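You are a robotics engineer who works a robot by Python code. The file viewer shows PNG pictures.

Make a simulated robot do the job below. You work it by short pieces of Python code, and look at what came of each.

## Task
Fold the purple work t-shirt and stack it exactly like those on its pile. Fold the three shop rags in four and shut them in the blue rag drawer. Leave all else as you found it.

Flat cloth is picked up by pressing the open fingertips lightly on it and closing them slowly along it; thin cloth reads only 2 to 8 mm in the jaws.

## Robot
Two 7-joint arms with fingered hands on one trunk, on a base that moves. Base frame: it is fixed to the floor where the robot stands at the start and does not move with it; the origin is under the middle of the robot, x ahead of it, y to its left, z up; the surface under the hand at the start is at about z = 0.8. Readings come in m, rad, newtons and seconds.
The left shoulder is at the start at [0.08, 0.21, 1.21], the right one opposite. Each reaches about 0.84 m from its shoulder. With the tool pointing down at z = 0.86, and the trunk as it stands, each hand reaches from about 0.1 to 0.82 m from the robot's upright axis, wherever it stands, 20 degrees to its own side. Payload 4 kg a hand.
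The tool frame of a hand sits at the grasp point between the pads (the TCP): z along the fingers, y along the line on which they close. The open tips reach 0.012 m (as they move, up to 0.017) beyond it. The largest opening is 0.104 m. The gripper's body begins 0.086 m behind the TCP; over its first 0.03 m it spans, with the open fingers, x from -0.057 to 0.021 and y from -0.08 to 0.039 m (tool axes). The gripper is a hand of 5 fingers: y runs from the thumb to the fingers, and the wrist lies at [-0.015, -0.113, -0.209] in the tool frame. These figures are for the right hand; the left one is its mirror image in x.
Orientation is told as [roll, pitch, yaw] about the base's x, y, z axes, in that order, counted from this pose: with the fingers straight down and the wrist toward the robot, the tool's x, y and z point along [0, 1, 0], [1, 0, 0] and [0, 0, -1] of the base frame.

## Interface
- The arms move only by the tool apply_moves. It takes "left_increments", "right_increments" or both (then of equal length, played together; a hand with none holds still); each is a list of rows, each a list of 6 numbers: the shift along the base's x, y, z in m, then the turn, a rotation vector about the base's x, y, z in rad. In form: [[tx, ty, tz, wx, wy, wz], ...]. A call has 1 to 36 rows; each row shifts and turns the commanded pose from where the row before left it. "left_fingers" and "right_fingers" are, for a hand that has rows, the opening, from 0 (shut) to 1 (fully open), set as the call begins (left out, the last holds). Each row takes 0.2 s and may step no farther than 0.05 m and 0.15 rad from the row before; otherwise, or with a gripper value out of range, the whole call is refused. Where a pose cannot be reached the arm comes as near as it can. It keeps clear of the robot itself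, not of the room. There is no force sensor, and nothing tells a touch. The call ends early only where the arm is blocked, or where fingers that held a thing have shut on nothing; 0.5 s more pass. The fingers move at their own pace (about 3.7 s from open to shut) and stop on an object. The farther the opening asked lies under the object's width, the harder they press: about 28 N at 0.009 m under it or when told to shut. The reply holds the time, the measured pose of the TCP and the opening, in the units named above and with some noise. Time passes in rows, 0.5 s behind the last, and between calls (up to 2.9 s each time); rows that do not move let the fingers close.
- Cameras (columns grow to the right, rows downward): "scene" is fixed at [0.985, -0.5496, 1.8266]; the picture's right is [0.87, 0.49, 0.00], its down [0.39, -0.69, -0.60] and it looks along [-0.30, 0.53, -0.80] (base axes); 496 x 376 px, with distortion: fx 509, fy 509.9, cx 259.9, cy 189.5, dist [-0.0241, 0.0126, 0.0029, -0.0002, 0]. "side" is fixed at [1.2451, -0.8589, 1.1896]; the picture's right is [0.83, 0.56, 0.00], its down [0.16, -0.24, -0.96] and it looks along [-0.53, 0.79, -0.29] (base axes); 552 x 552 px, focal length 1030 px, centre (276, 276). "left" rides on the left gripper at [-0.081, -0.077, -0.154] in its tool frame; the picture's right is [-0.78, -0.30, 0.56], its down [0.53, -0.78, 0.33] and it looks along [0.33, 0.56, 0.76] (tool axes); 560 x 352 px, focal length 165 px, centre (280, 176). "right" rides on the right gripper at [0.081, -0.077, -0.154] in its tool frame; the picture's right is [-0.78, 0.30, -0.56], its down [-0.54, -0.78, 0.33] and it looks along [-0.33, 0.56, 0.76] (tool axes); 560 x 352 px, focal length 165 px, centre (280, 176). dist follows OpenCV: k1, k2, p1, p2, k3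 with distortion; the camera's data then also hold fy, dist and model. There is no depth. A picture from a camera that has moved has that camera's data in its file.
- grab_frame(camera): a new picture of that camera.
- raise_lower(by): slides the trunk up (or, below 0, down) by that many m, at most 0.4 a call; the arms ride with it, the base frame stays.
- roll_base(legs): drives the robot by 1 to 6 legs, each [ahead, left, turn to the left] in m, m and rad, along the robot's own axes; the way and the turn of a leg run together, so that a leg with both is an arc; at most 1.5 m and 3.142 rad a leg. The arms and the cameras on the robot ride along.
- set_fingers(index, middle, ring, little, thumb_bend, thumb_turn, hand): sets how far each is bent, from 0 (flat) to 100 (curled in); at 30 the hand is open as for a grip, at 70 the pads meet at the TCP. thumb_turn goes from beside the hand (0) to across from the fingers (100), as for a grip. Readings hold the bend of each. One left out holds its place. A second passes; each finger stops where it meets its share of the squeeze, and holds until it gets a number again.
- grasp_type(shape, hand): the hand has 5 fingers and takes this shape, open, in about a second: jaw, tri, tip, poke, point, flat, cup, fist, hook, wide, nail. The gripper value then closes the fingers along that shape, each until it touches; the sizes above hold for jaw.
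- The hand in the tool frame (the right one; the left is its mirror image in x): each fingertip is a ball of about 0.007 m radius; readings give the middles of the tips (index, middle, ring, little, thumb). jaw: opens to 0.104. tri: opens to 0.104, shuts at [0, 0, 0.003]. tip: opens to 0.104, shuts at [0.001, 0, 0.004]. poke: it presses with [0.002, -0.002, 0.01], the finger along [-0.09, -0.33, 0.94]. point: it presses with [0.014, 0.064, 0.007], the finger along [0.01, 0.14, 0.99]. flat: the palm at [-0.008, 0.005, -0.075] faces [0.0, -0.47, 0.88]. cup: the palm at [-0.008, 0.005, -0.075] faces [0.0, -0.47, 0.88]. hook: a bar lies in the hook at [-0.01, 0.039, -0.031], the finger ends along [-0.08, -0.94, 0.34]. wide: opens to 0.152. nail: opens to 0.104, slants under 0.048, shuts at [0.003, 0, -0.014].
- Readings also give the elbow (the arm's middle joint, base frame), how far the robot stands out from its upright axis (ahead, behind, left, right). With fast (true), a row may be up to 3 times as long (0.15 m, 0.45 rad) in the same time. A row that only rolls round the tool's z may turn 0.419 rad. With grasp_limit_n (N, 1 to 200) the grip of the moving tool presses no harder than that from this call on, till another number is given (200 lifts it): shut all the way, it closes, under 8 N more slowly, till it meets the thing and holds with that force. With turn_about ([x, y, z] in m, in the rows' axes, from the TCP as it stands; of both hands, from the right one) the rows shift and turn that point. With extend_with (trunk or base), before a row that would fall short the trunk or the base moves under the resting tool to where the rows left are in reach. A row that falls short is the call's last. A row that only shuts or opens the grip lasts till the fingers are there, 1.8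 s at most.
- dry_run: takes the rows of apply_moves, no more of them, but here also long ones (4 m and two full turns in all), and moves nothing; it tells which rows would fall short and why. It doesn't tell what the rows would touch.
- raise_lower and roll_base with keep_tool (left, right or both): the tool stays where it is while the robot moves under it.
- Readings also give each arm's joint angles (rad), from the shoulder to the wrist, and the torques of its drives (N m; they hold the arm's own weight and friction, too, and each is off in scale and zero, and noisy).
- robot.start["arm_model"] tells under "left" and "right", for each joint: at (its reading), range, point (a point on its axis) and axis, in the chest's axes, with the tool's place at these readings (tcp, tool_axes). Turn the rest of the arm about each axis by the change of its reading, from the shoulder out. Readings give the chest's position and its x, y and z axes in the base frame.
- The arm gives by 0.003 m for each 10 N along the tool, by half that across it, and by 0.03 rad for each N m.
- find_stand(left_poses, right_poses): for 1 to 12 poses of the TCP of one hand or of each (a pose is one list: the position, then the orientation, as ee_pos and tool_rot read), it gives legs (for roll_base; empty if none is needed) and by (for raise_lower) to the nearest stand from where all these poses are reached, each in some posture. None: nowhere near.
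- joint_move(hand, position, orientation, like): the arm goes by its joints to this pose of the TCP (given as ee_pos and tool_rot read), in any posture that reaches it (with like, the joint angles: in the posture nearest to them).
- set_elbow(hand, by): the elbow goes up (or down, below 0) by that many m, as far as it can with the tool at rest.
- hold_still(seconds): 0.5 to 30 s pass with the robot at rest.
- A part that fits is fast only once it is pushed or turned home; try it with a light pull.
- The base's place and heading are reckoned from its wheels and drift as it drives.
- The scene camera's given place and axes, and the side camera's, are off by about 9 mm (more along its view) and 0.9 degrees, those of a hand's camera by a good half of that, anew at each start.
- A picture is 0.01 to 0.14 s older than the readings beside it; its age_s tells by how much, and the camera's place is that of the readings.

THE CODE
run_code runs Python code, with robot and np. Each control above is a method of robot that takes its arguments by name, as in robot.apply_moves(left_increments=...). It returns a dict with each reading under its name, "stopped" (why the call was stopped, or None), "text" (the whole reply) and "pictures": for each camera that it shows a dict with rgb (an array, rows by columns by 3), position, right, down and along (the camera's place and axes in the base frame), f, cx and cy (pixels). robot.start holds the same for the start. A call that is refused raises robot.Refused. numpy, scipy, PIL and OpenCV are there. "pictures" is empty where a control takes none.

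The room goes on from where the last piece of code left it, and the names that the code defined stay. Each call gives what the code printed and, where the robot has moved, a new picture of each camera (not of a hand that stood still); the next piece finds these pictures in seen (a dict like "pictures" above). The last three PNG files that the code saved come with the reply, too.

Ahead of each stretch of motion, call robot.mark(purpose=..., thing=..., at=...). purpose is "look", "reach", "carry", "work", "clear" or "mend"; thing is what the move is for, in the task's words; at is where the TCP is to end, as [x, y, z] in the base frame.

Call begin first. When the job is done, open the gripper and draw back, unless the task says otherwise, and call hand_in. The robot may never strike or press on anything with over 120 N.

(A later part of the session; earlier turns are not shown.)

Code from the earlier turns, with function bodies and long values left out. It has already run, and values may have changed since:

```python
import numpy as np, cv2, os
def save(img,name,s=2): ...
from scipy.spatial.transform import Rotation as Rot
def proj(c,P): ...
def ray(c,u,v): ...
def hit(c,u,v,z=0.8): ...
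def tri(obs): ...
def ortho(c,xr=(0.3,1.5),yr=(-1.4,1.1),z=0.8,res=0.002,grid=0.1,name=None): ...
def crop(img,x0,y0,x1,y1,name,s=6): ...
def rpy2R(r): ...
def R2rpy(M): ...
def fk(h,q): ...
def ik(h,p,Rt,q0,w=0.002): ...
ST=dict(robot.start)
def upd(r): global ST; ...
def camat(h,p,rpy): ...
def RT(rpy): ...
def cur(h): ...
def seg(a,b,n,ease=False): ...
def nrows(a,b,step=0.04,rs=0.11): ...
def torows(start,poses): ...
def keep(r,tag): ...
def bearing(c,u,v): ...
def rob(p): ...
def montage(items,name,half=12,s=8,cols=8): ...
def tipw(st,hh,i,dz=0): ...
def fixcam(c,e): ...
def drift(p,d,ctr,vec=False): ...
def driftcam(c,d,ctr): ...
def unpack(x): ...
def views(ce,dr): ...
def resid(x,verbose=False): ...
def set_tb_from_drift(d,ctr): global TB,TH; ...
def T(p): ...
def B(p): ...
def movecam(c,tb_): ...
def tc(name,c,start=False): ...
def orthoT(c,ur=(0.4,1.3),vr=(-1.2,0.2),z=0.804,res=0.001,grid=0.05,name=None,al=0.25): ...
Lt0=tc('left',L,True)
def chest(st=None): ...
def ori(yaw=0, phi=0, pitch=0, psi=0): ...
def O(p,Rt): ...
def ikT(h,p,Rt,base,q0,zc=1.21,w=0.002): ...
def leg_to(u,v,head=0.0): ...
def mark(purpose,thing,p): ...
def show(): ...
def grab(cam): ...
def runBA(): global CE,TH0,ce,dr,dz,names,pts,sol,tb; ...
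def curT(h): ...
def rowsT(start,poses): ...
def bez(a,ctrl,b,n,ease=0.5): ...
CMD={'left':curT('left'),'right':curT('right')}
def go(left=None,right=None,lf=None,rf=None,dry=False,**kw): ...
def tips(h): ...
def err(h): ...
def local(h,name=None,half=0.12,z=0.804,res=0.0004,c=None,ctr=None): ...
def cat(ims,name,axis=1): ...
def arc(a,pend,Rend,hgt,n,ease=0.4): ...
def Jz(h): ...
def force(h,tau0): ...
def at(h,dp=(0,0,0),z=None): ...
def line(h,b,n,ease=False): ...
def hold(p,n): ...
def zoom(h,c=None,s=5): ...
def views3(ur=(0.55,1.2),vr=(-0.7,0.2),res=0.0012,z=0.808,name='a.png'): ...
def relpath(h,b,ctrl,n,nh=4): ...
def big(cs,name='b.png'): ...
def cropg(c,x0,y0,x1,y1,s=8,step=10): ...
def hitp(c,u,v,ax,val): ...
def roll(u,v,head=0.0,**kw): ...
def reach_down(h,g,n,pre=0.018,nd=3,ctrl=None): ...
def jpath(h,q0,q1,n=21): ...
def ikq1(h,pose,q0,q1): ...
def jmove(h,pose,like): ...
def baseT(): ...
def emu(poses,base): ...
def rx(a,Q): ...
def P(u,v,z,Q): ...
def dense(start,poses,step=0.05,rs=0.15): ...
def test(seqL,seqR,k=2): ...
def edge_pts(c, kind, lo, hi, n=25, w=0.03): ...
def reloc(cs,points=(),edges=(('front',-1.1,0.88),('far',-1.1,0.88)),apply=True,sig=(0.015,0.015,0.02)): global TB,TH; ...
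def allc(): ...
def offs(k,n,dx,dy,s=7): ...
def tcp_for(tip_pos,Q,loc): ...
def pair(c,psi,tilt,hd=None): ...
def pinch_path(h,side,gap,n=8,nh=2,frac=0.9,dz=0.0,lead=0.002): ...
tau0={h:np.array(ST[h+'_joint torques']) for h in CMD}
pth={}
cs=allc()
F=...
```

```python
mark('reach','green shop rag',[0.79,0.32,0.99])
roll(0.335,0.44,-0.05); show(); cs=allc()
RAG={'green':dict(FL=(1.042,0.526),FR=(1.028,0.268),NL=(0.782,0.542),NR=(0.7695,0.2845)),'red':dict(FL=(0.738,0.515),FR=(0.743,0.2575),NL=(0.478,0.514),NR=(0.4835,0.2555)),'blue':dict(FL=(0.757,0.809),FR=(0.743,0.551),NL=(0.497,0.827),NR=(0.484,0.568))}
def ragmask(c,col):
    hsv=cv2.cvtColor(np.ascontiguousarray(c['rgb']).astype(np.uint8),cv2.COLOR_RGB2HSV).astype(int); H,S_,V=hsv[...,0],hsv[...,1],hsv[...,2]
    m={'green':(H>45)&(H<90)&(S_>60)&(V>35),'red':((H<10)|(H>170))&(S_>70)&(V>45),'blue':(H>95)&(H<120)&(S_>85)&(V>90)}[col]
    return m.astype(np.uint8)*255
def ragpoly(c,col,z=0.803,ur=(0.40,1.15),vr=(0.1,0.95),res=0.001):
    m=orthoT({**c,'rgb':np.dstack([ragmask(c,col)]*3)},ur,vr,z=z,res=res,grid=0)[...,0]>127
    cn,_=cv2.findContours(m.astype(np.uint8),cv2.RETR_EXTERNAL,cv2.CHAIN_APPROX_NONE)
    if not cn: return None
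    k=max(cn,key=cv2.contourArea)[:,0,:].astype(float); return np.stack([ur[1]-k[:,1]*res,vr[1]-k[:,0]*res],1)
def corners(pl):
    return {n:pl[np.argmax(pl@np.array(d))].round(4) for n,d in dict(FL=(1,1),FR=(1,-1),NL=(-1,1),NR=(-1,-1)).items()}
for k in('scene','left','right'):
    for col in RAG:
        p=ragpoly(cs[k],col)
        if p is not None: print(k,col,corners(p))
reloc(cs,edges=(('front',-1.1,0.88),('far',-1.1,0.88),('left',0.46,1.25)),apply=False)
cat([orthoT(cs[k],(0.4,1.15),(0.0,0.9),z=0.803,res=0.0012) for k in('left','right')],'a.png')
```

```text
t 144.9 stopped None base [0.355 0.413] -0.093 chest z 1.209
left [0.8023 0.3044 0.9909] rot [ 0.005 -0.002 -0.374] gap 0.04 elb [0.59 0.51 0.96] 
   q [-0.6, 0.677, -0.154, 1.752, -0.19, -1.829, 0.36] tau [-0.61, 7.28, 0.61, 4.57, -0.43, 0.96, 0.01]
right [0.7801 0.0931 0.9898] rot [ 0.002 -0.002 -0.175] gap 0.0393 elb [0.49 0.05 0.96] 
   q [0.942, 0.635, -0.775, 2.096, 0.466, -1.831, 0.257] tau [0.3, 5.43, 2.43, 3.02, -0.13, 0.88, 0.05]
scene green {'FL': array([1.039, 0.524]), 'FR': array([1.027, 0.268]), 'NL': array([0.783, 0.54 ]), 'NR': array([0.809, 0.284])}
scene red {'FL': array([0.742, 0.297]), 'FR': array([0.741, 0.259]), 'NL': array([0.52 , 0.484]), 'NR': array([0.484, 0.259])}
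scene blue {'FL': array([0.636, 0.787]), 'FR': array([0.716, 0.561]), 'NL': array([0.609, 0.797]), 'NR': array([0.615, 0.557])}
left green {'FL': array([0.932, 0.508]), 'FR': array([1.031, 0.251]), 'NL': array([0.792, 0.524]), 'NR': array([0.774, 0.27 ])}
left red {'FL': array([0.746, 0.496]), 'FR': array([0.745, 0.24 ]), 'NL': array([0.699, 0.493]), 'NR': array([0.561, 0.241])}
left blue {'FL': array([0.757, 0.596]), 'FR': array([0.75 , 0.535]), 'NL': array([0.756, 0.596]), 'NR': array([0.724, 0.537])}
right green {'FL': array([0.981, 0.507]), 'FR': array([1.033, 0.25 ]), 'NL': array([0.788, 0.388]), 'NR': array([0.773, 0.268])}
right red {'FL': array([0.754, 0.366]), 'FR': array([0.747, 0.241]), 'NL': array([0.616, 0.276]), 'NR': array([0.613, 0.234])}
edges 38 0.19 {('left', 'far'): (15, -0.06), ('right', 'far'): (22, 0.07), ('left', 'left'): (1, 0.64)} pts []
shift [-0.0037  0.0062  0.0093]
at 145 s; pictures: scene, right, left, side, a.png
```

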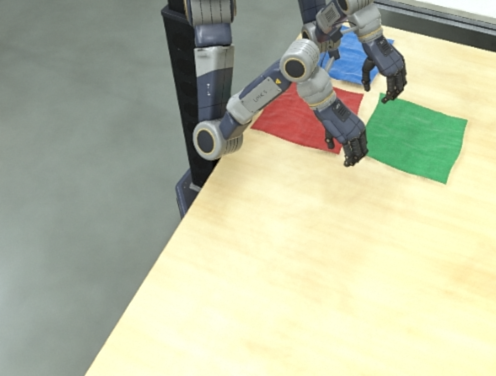

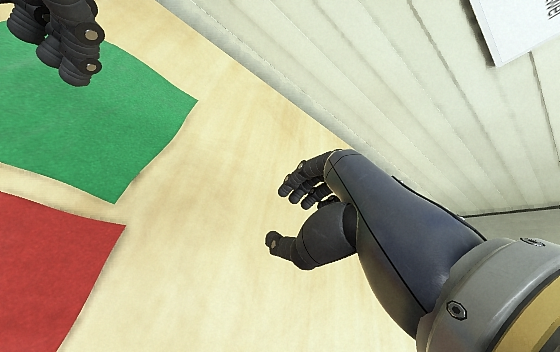

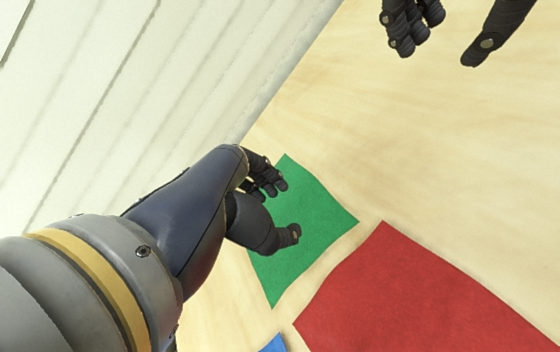

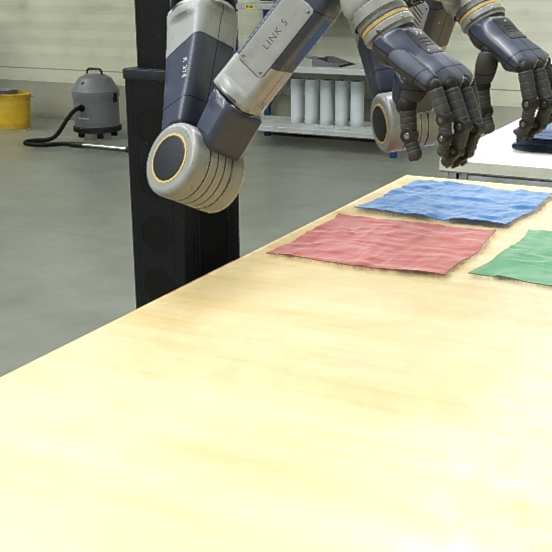

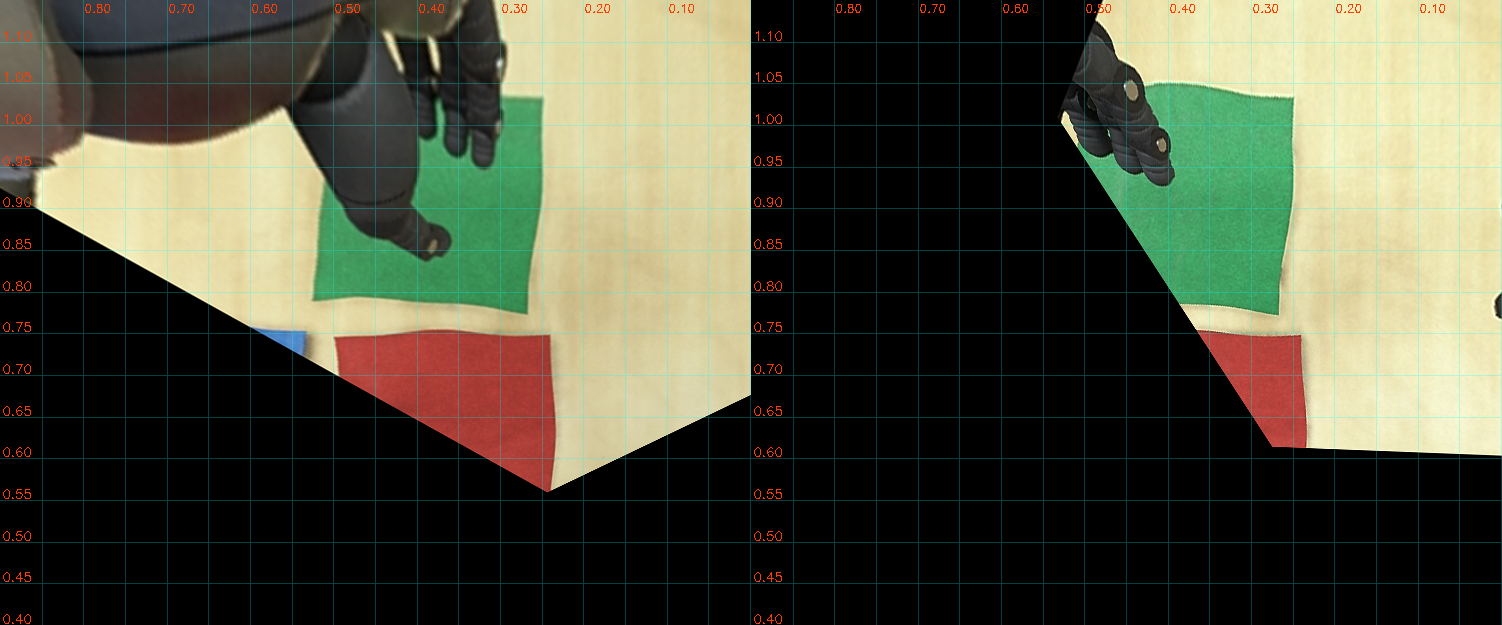

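```python
def seenpt(k,true,seen_,z=0.803): 
    u,v=proj(cs[k],np.array([seen_[0],seen_[1],z])); return (k,np.array([true[0],true[1],z]),u,v)
G,Rr,Bl=RAG['green'],RAG['red'],RAG['blue']
reloc(cs,[seenpt('right',G['FR'],(1.033,0.250)),seenpt('right',G['NR'],(0.7725,0.267)),seenpt('left',G['NR'],(0.773,0.268)),seenpt('left',G['NL'],(0.790,0.525)),seenpt('right',Rr['FR'],(0.748,0.240)),seenpt('left',Rr['FL'],(0.746,0.498)),seenpt('left',G['FR'],(1.032,0.250))])
print(baseT())
def unit(a): a=np.array(a,float); return a/np.linalg.norm(a)
def plan1(q,gap=0.026,ins=0.024):
    FL,FR,NL,NR=[np.array(q[k],float) for k in('FL','FR','NL','NR')]
    f=unit(FL+FR-NL-NR); l=np.array([-f[1],f[0]]); yaw=np.arctan2(f[1],f[0]); tipd=gap/2+0.007; out={}
    for h,Fc,Nc,s in(('left',FL,NL,-1),('right',FR,NR,1)):
        Q=ori(yaw+0.22*s); g=Fc+s*ins*l-(0.006+tipd)*f
        thumb=g-tipd*Q[:2,1]; back=(Fc-thumb)@f; side=(thumb-Fc)@l
        e=Nc+side*l+(back+0.003)*f+0.008*Q[:2,1]
        out[h]=dict(g=P(g[0],g[1],0.8095,Q),e=np.array([e[0],e[1],0.821]),edge=Nc+side*l)
    return out,f,l
def rotl(l,a,Q): return Rot.from_rotvec(a*np.r_[l,0]).as_matrix()@Q   # +a: fingertips lower than the thumb
pl1,f_,l_=plan1(G); print(pl1)
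mark('reach','green shop rag',pl1['left']['g'][0])
pl=reach_down('left',pl1['left']['g'],11); pr=reach_down('right',pl1['right']['g'],11)
t=go(pl,pr,dry=True)
if t.startswith('every'):
    go(pl,pr,0.25,0.25); show()
    for h in CMD: print(h,err(h)[0],tips(h).round(4).tolist())
    cat([local('left',z=0.803),local('right',z=0.803)],'a.png')
```

```text
edges 37 0.18 {('left', 'far'): (15, -0.32), ('right', 'far'): (22, -0.23)} pts [array([0.7, 0.6]), array([ 0.2, -1.1]), array([-0.3, -0.6]), array([0.2, 0.3]), array([-1. ,  0.4]), array([0.2, 0.7]), array([ 0.3, -0.5])]
shift [-0.0061  0.0123  0.011 ]
[ 0.34869414  0.42569437 -0.08222715]
{'left': {'g': (array([1.01454953, 0.50367352, 0.8095    ]), array([[ 0.27885241,  0.96033397,  0.        ],
       [ 0.96033397, -0.27885241,  0.        ],
       [ 0.        ,  0.        , -1.        ]])), 'e': array([0.83687724, 0.51713704, 0.821     ]), 'edge': array([0.78077165, 0.52240305])}, 'right': {'g': (array([1.00355232, 0.2935795 , 0.8095    ]), array([[-0.15675195,  0.987638  ,  0.        ],
       [ 0.987638  ,  0.15675195,  0.        ],
       [ 0.        ,  0.        , -1.        ]])), 'e': array([0.82705237, 0.30231578, 0.821     ]), 'edge': array([0.77072835, 0.30409695])}}
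every row is in reach
left fingertips at the last pose, as now bent (base frame): [[0.986, 0.587, 0.805], [0.99, 0.603, 0.805], [0.993, 0.62, 0.809], [0.998, 0.634, 0.821], [0.934, 0.603, 0.806]]
right fingertips at the last pose, as now bent (base frame): [[0.995, 0.4, 0.806], [1.0, 0.383, 0.806], [1.004, 0.367, 0.809], [1.009, 0.354, 0.822], [0.944, 0.38, 0.807]]
t 148.1 stopped None base [0.349 0.426] -0.082 chest z 1.2089
left [1.0146 0.5044 0.8131] rot [ 0.    -0.004 -0.283] gap 0.0254 elb [0.62 0.59 0.96] 
   q [-0.117, 0.677, 0.052, 1.028, 0.058, -1.059, -0.15] tau [-0.15, 6.49, 0.2, 4.92, -0.01, 0.32, -0.06]
right [1.0036 0.2949 0.8122] rot [ 0.002 -0.003  0.157] gap 0.0279 elb [0.62 0.13 1.  ] 
   q [0.202, 0.86, -0.888, 0.948, 0.45, -0.949, 0.3] tau [0.22, 7.94, 2.39, 3.38, -0.07, 0.48, 0.02]
left [0.1 0.7 3.6] [[1.0325, 0.4928, 0.8095], [1.0374, 0.5093, 0.8087], [1.0427, 0.5254, 0.8134], [1.0481, 0.5384, 0.8251], [0.9946, 0.5101, 0.8102]]
right [0.  1.3 2.7] [[1.0224, 0.303, 0.8097], [1.0252, 0.2874, 0.8093], [1.0253, 0.2696, 0.8119], [1.0299, 0.2556, 0.8239], [0.9834, 0.2916, 0.8102]]
at 148 s; pictures: scene, right, left, side, a.png
```

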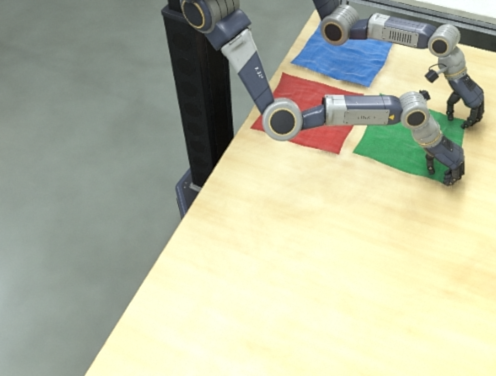

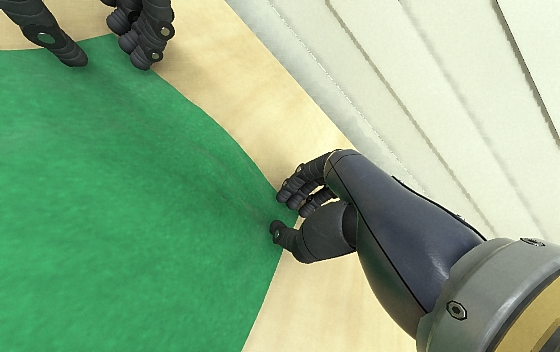

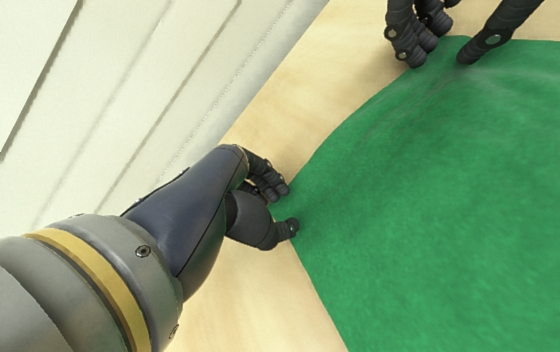

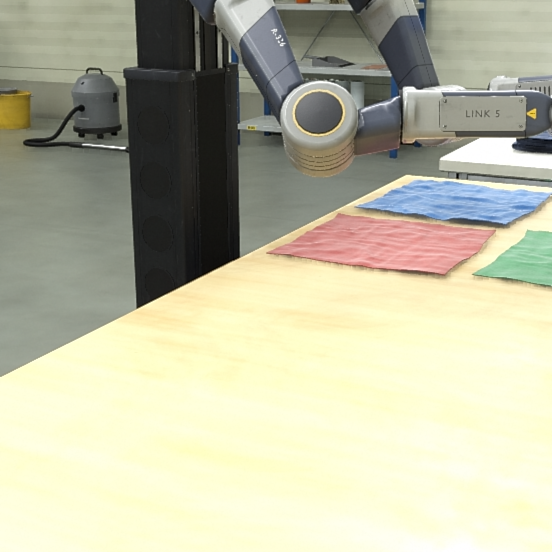

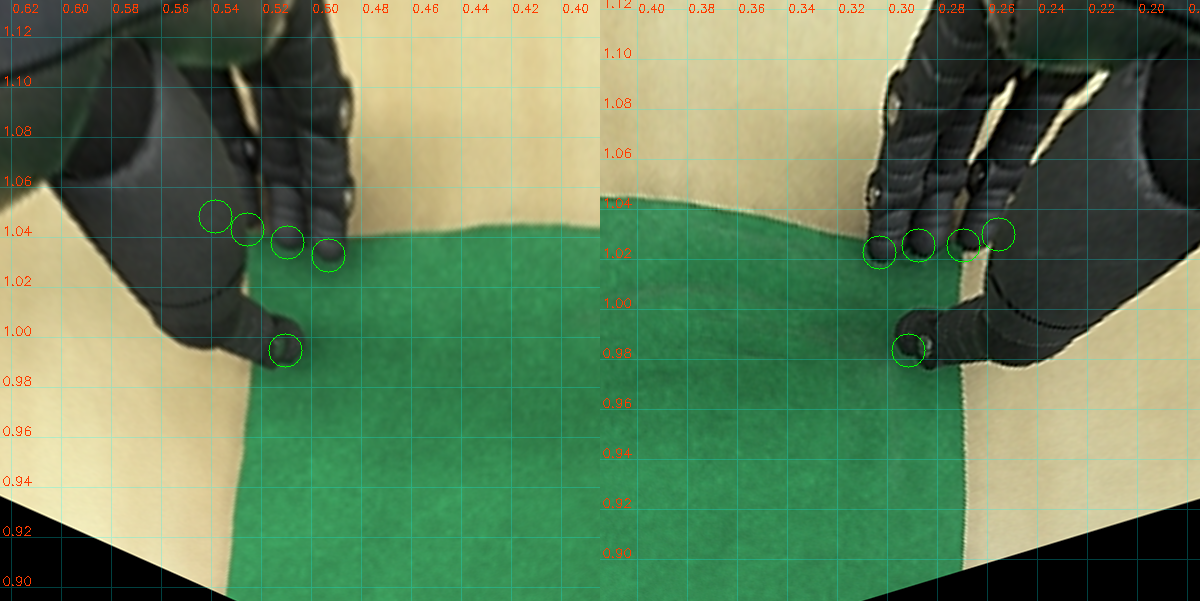

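```python
mark('work','green shop rag',pl1['left']['e'])
go(pinch_path('left',-1,0.026,n=5,nh=2),pinch_path('right',-1,0.027,n=5,nh=2),0,0)
z0=[zoom('left'),zoom('right')]
A1={h:arc((CMD[h][0]+[0,0,0.003],CMD[h][1]),pl1[h]['e'],rotl(l_,-0.35,CMD[h][1]),0.06,14) for h in CMD}
go(A1['left'][:5],A1['right'][:5]); show()
cat([cat(z0,None),cat([zoom('left'),zoom('right')],None)],'a.png',0)
```

```text
STOPPED stopped in row 1 (right hand): the held thing left the tool; the commanded pose is now the measured one clock: 151.0
left_ee_pos: [0.9463, 0.6004, 0.8188]
left_tool_rot: [0.004, -0.012, -0.187]
left_finger_gap: 0.0
left_shape: jaw
left_bend: [69.0, 70.0, 72.0, 72.0, 70.0, 100.0]
left_fingertips: [[-0.0057, 0.0053, 0.0049], [0.0087, 0.0062, 0.0041], [0.0279, -0.0003, 0.0003], [0.0436, 0.0022, -0.0134], [0.0003, -0.0022, 0.0021]]
left_joint angles: [-0.117, 0.62, 0.051, 1.138, 0.058, -1.103, -0.15]
left_joint torques: [0.17, 8.09, 0.18, 7.33, 0.18, 0.99, -0.08]
left_elbow: [0.541, 0.651, 0.953]
right_ee_pos: [0.9552, 0.3843, 0.8184]
right_tool_rot: [-0.003, -0.012, 0.253]
right_finger_gap: 0.0
rig
t 151.0 stopped stopped in row 1 (right hand): the held thing left the tool; the commanded pose is now the measured one base [0.349 0.426] -0.082 chest z 1.2086
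left [0.9998 0.5082 0.8188] rot [ 0.004 -0.012 -0.283] gap 0.0 elb [0.6  0.6  0.95] 
   q [-0.117, 0.62, 0.051, 1.138, 0.058, -1.103, -0.15] tau [0.17, 8.09, 0.18, 7.33, 0.18, 0.99, -0.08]
right [0.9879 0.2923 0.8184] rot [-0.003 -0.012  0.157] gap 0.0 elb [0.61 0.13 0.99] 
   q [0.255, 0.808, -0.899, 1.07, 0.405, -1.0, 0.319] tau [-0.01, 8.68, 3.3, 4.92, -0.18, 0.86, 0.09]
at 151 s; pictures: scene, right, left, side, a.png
```

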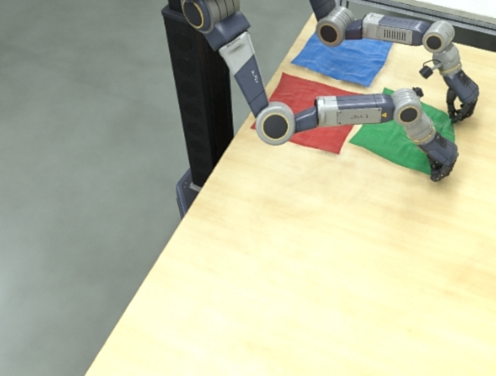

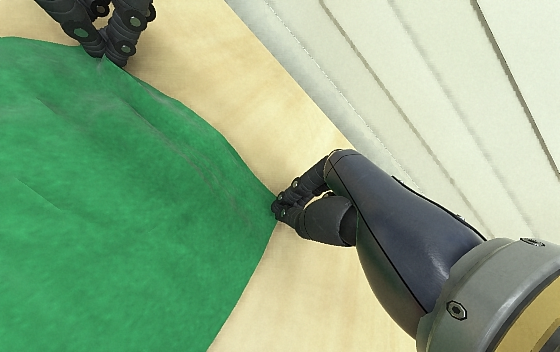

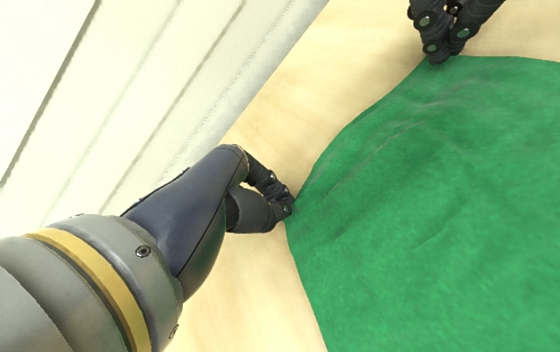

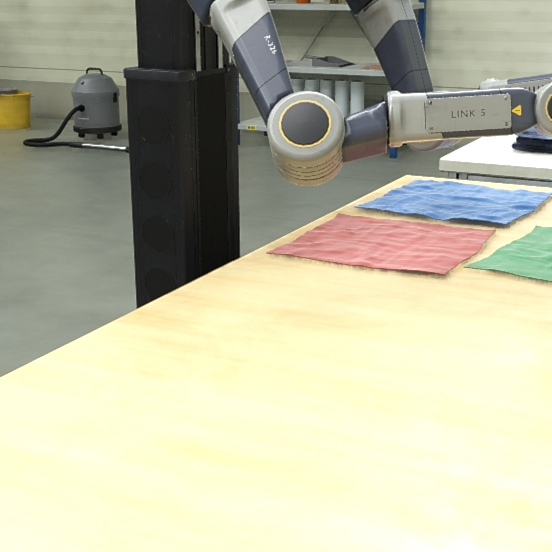

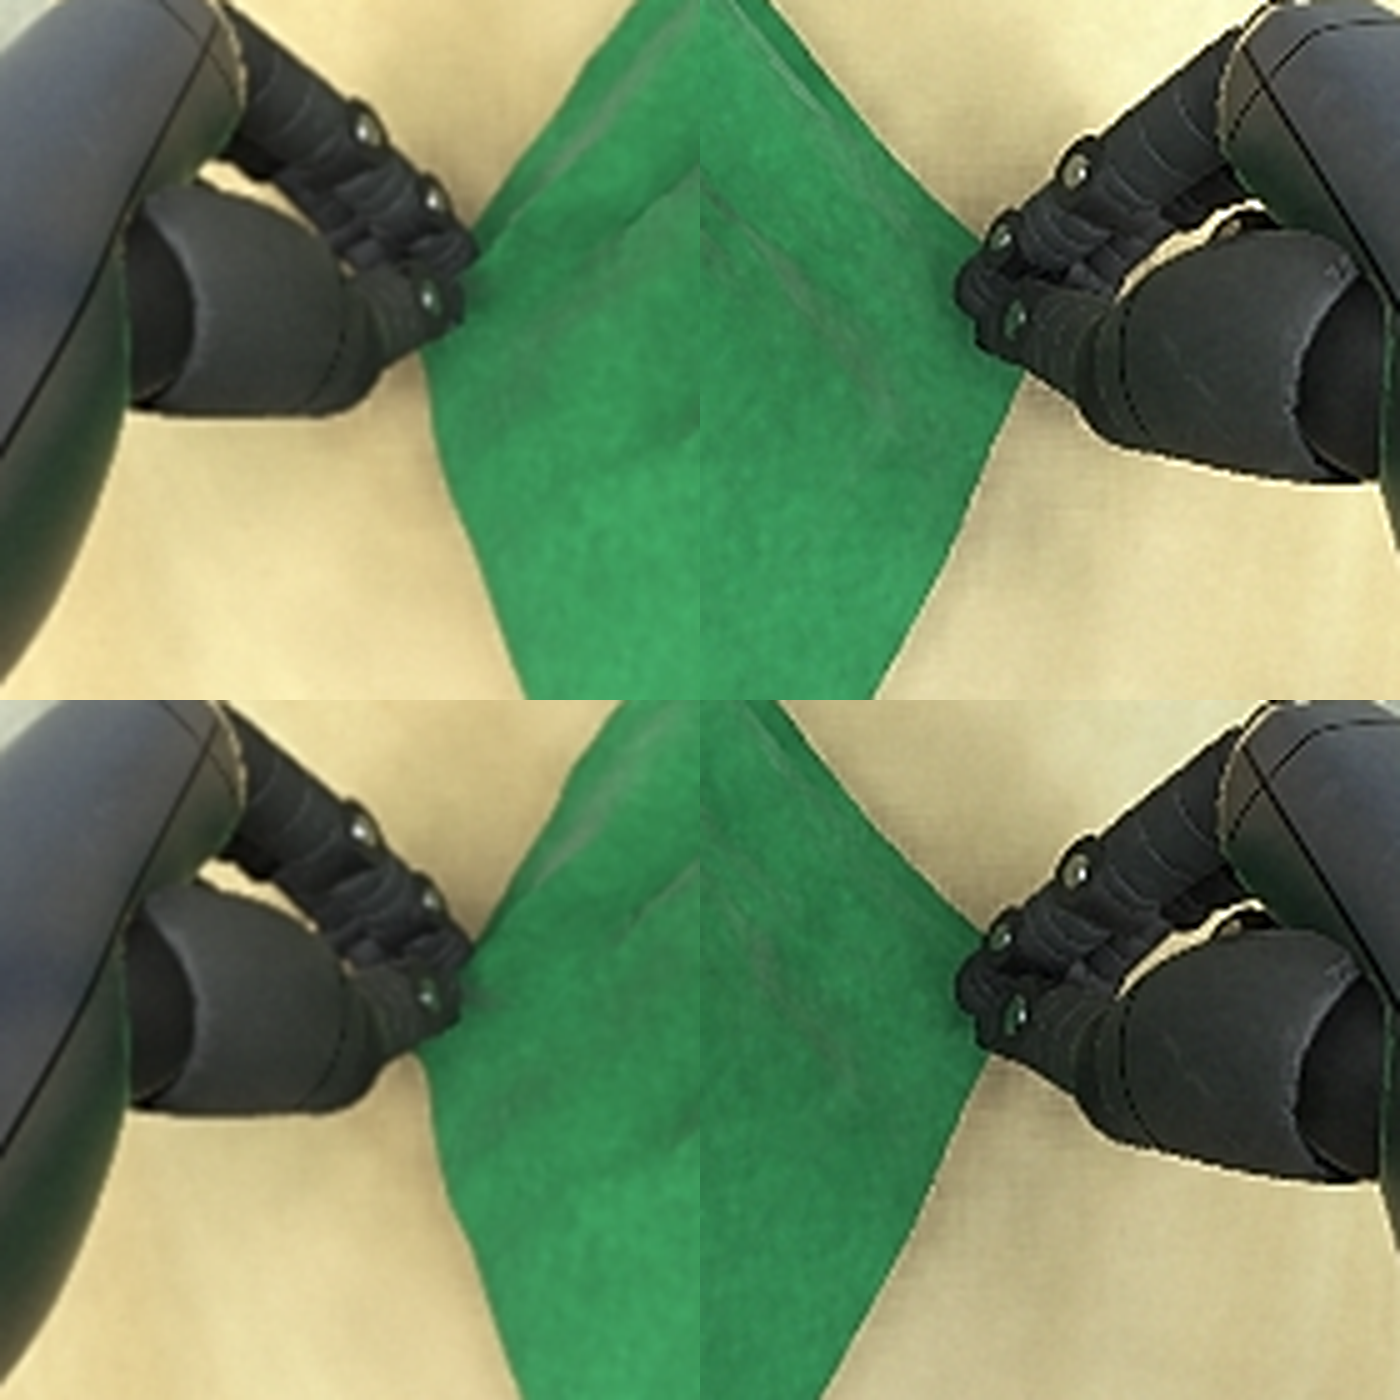

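```python
for h in CMD: CMD[h]=curT(h)
cs=allc(); print(ST['left_fingertips'],ST['right_fingertips'],ST['left_bend'],ST['right_bend'])
cat([cropg(cs['right'],60,0,180,90,7),cropg(cs['left'],390,0,510,90,7)],'a.png')
cat([orthoT(cs[k],(0.72,1.1),(0.2,0.6),z=0.803,res=0.0007,grid=0.02,al=0.15) for k in('scene','left','right')],'b.png')
```

```text
[[-0.0057, 0.0053, 0.0049], [0.0087, 0.0062, 0.0041], [0.0279, -0.0003, 0.0003], [0.0436, 0.0022, -0.0134], [0.0003, -0.0022, 0.0021]] [[0.0069, 0.0053, 0.0045], [-0.0095, 0.0017, 0.0041], [-0.0278, -0.0007, 0.0003], [-0.042, 0.002, -0.0124], [0.0003, 0.0006, 0.0022]] [69.0, 70.0, 72.0, 72.0, 70.0, 100.0] [68.0, 71.0, 72.0, 72.0, 70.0, 100.0]
at 154 s; pictures: a.png, b.png
```

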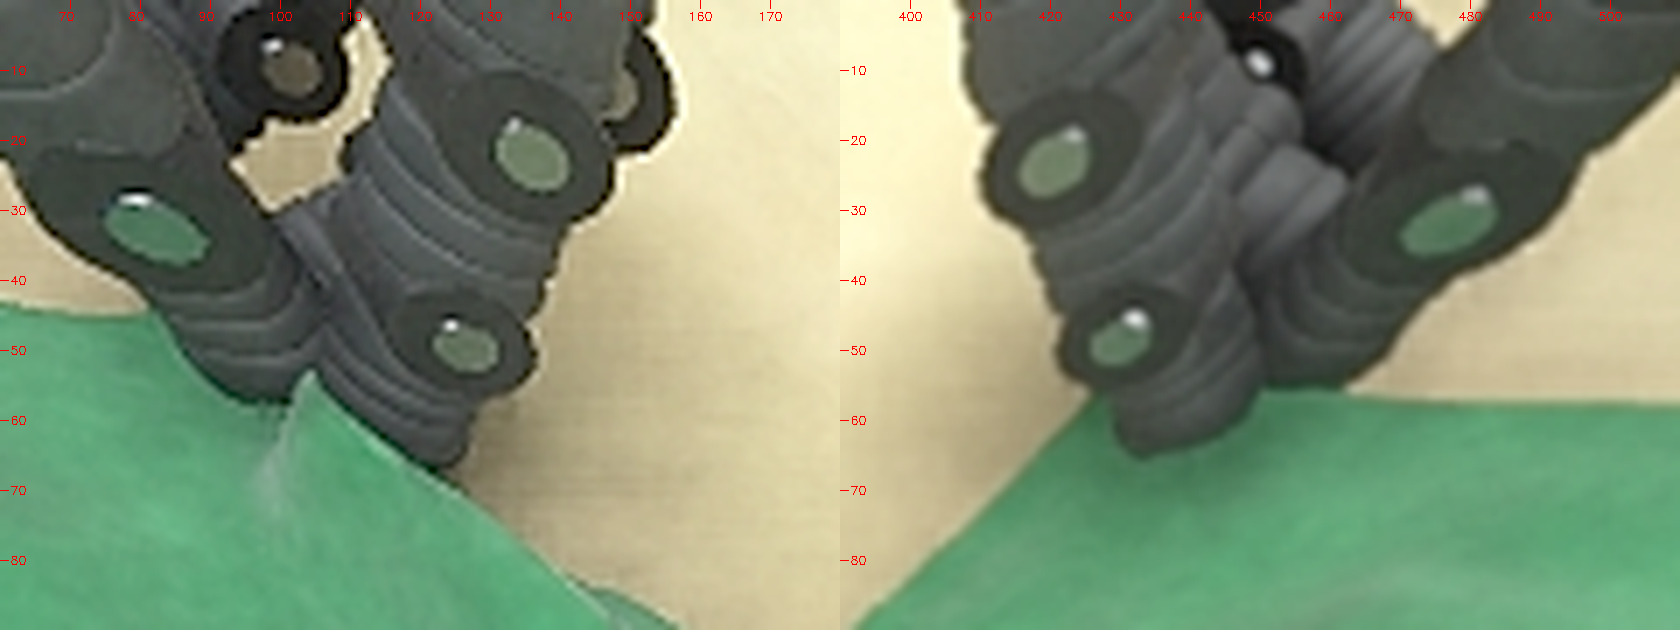

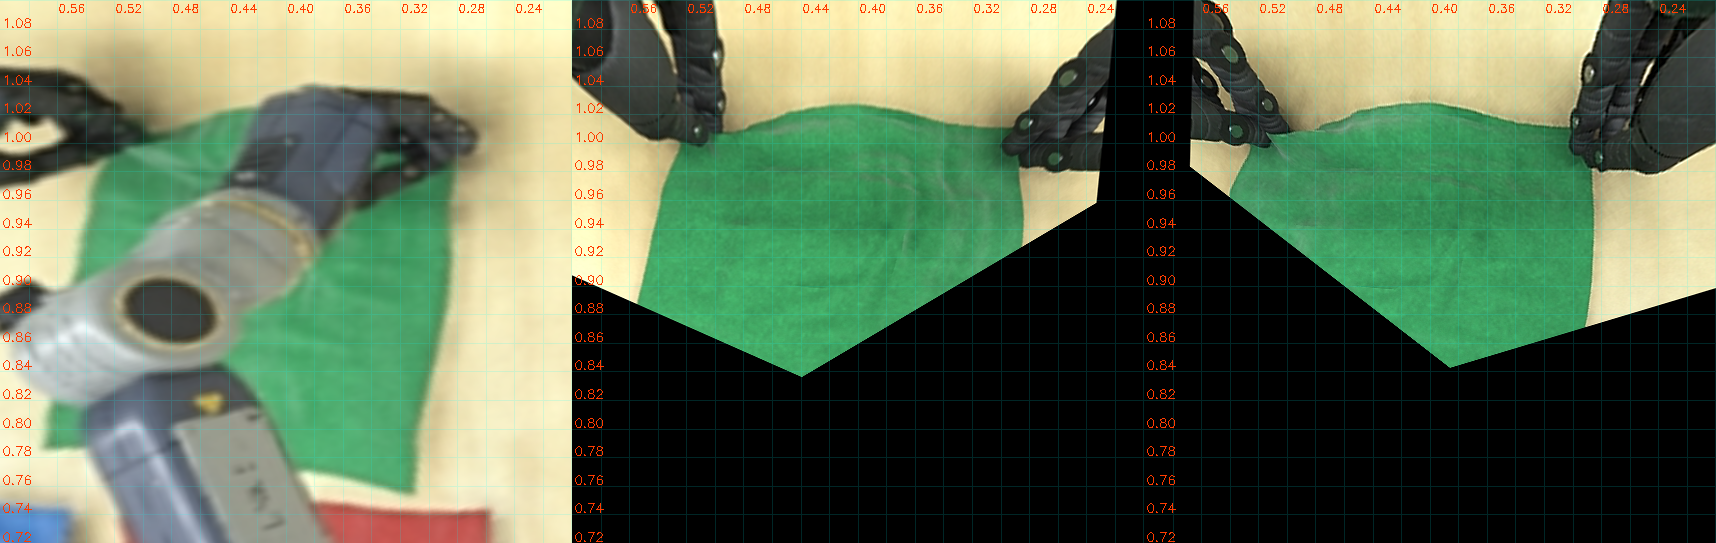

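```python
gR=P(0.968,0.326,0.8085,ori(0.2,0,-0.012))
up=(np.array([0.978,0.31,0.832]),gR[1])
pr=seg(CMD['right'],up,3)+seg(up,(gR[0]+[0,0,0.016],gR[1]),4); pr+=seg(pr[-1],gR,3)
mark('mend','green shop rag',gR[0])
go(None,pr,None,0.48); print(err('right')[0],tips('right').round(4).tolist(),ST['right_finger_gap'])
z0=[local('right',z=0.803)]
go(None,pinch_path('right',-1,0.05,n=9,nh=2,frac=0.8),None,0.0); show(); print(ST['right_fingertips'],ST['right_bend'])
cs=allc()
cat(z0+[zoom('right'),cropg(cs['left'],390,0,540,120,5)],'a.png')
```

```text
[0.2 0.4 3.8] [[0.9982, 0.3382, 0.8096], [1.0013, 0.3221, 0.8091], [1.0062, 0.3055, 0.8132], [1.0092, 0.2912, 0.8249], [0.9352, 0.3193, 0.8083]] 0.0497
t 159.7 stopped None base [0.349 0.426] -0.082 chest z 1.2088
left [0.9998 0.5076 0.8191] rot [ 0.004 -0.012 -0.283] gap 0.0 elb [0.6  0.6  0.95] 
   q [-0.117, 0.623, 0.051, 1.133, 0.058, -1.101, -0.148] tau [1.6, 8.31, 0.99, 7.28, -0.67, 1.07, -0.17]
right [0.9489 0.3242 0.8131] rot [-0.002 -0.017  0.202] gap 0.0 elb [0.58 0.13 0.97] 
   q [0.269, 0.703, -0.929, 1.225, 0.328, -1.047, 0.356] tau [0.89, 5.32, 1.59, 1.8, -0.2, -0.35, -0.01]
[[0.0066, 0.0033, 0.0034], [-0.0097, 0.0038, 0.0056], [-0.0285, -0.0012, -0.0003], [-0.0429, 0.0004, -0.0116], [0.0004, -0.0099, 0.0044]] [69.0, 71.0, 72.0, 72.0, 70.0, 100.0]
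at 160 s; pictures: scene, right, side
```

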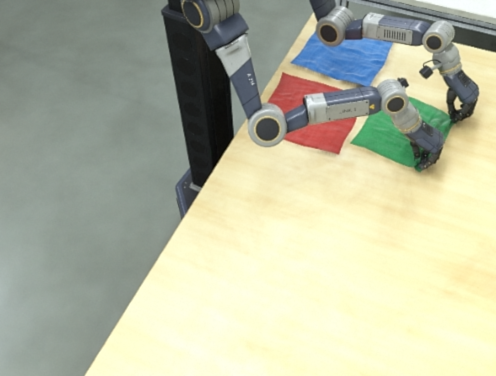

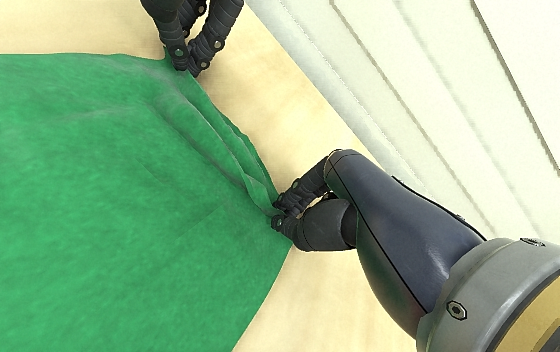

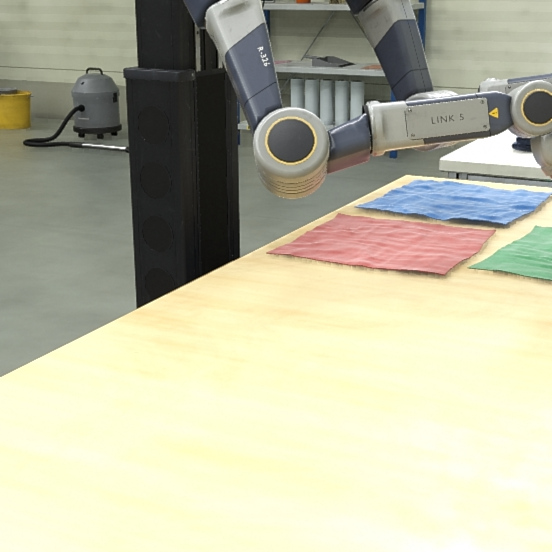

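```python
cs=allc()
cat([orthoT(cs[k],(0.72,1.1),(0.2,0.62),z=0.803,res=0.0008,grid=0.02,al=0.15) for k in('scene','left','right')],'d.png')
p=ragpoly(cs['scene'],'green'); print(corners(p))
```

```text
{'FL': array([0.947, 0.368]), 'FR': array([0.956, 0.281]), 'NL': array([0.8  , 0.468]), 'NR': array([0.761, 0.312])}
at 162 s; pictures: d.png
```

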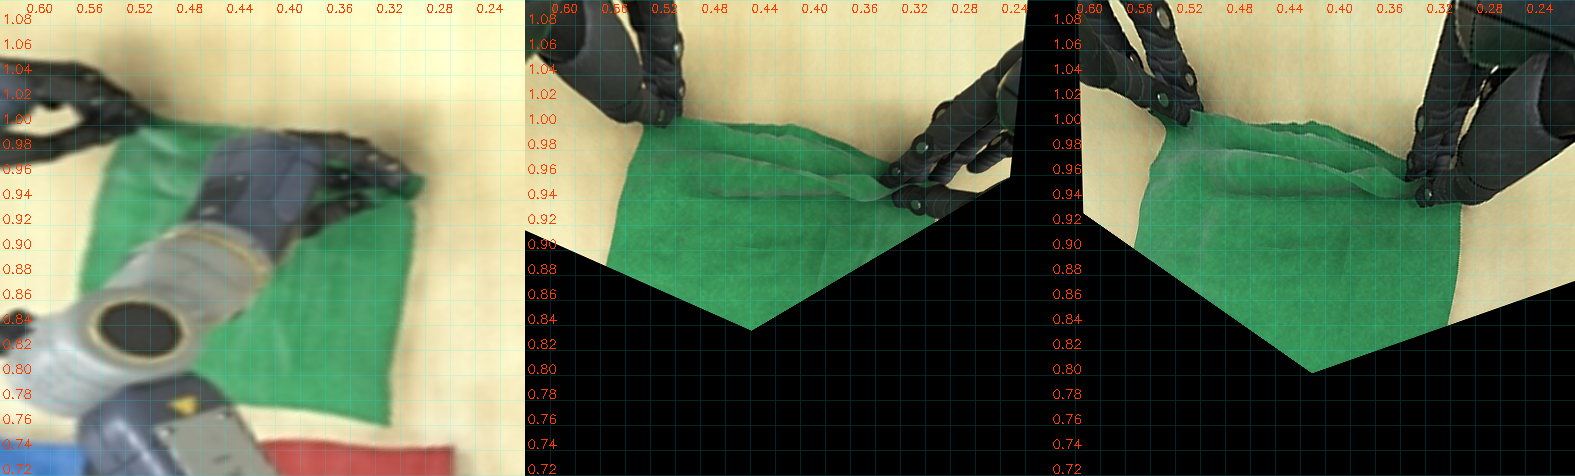

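```python
def go(left=None,right=None,lf=None,rf=None,dry=False,**kw):
    a={}
    if left is not None: a['left_increments']=rowsT(CMD['left'],left)
    if right is not None: a['right_increments']=rowsT(CMD['right'],right)
    if dry:
        t=robot.dry_run(**a)['text']; t=' | '.join(l for l in t.split('\n') if 'fingertips at' not in l); print(t); return t
    if lf is not None: a['left_fingers']=float(lf)
    if rf is not None: a['right_fingers']=float(rf)
    r=upd(robot.apply_moves(**a,**kw))
    for h,p in(('left',left),('right',right)):
        if p is not None: CMD[h]=curT(h) if r['stopped'] else (np.array(p[-1][0],float),p[-1][1])
    if r['stopped']: print('STOPPED',r['stopped'])
    return r
f_=unit([0.995,-0.095]); l_=np.array([-f_[1],f_[0]])
E={'left':np.array([0.840,0.528,0.821]),'right':np.array([0.846,0.331,0.821])}
A1={'left':arc(CMD['left'],E['left'],rotl(l_,-0.35,CMD['left'][1]),0.055,14),'right':arc((CMD['right'][0]+[0,0,0.005],CMD['right'][1]),E['right'],rotl(l_,-0.35,CMD['right'][1]),0.045,14)}
mark('work','green shop rag',E['left'])
go(A1['left'][:7],A1['right'][:7]); show(); cs=allc(); big(cs)
```

```text
t 164.3 stopped None base [0.349 0.426] -0.082 chest z 1.2085
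left [0.92   0.5181 0.8746] rot [ 0.037 -0.178 -0.286] gap 0.0 elb [0.52 0.61 0.92] 
   q [-0.14, 0.309, 0.04, 1.7, 0.042, -1.182, -0.12] tau [1.22, 5.91, 0.99, 6.93, -0.2, 1.18, -0.15]
right [0.8974 0.3268 0.8622] rot [-0.054 -0.173  0.202] gap 0.0 elb [0.52 0.13 0.94] 
   q [0.429, 0.504, -1.019, 1.634, 0.086, -1.14, 0.403] tau [0.54, 5.67, 3.21, 4.77, -0.46, 0.74, 0.04]
at 164 s; pictures: scene, right, left, side, b.png
```

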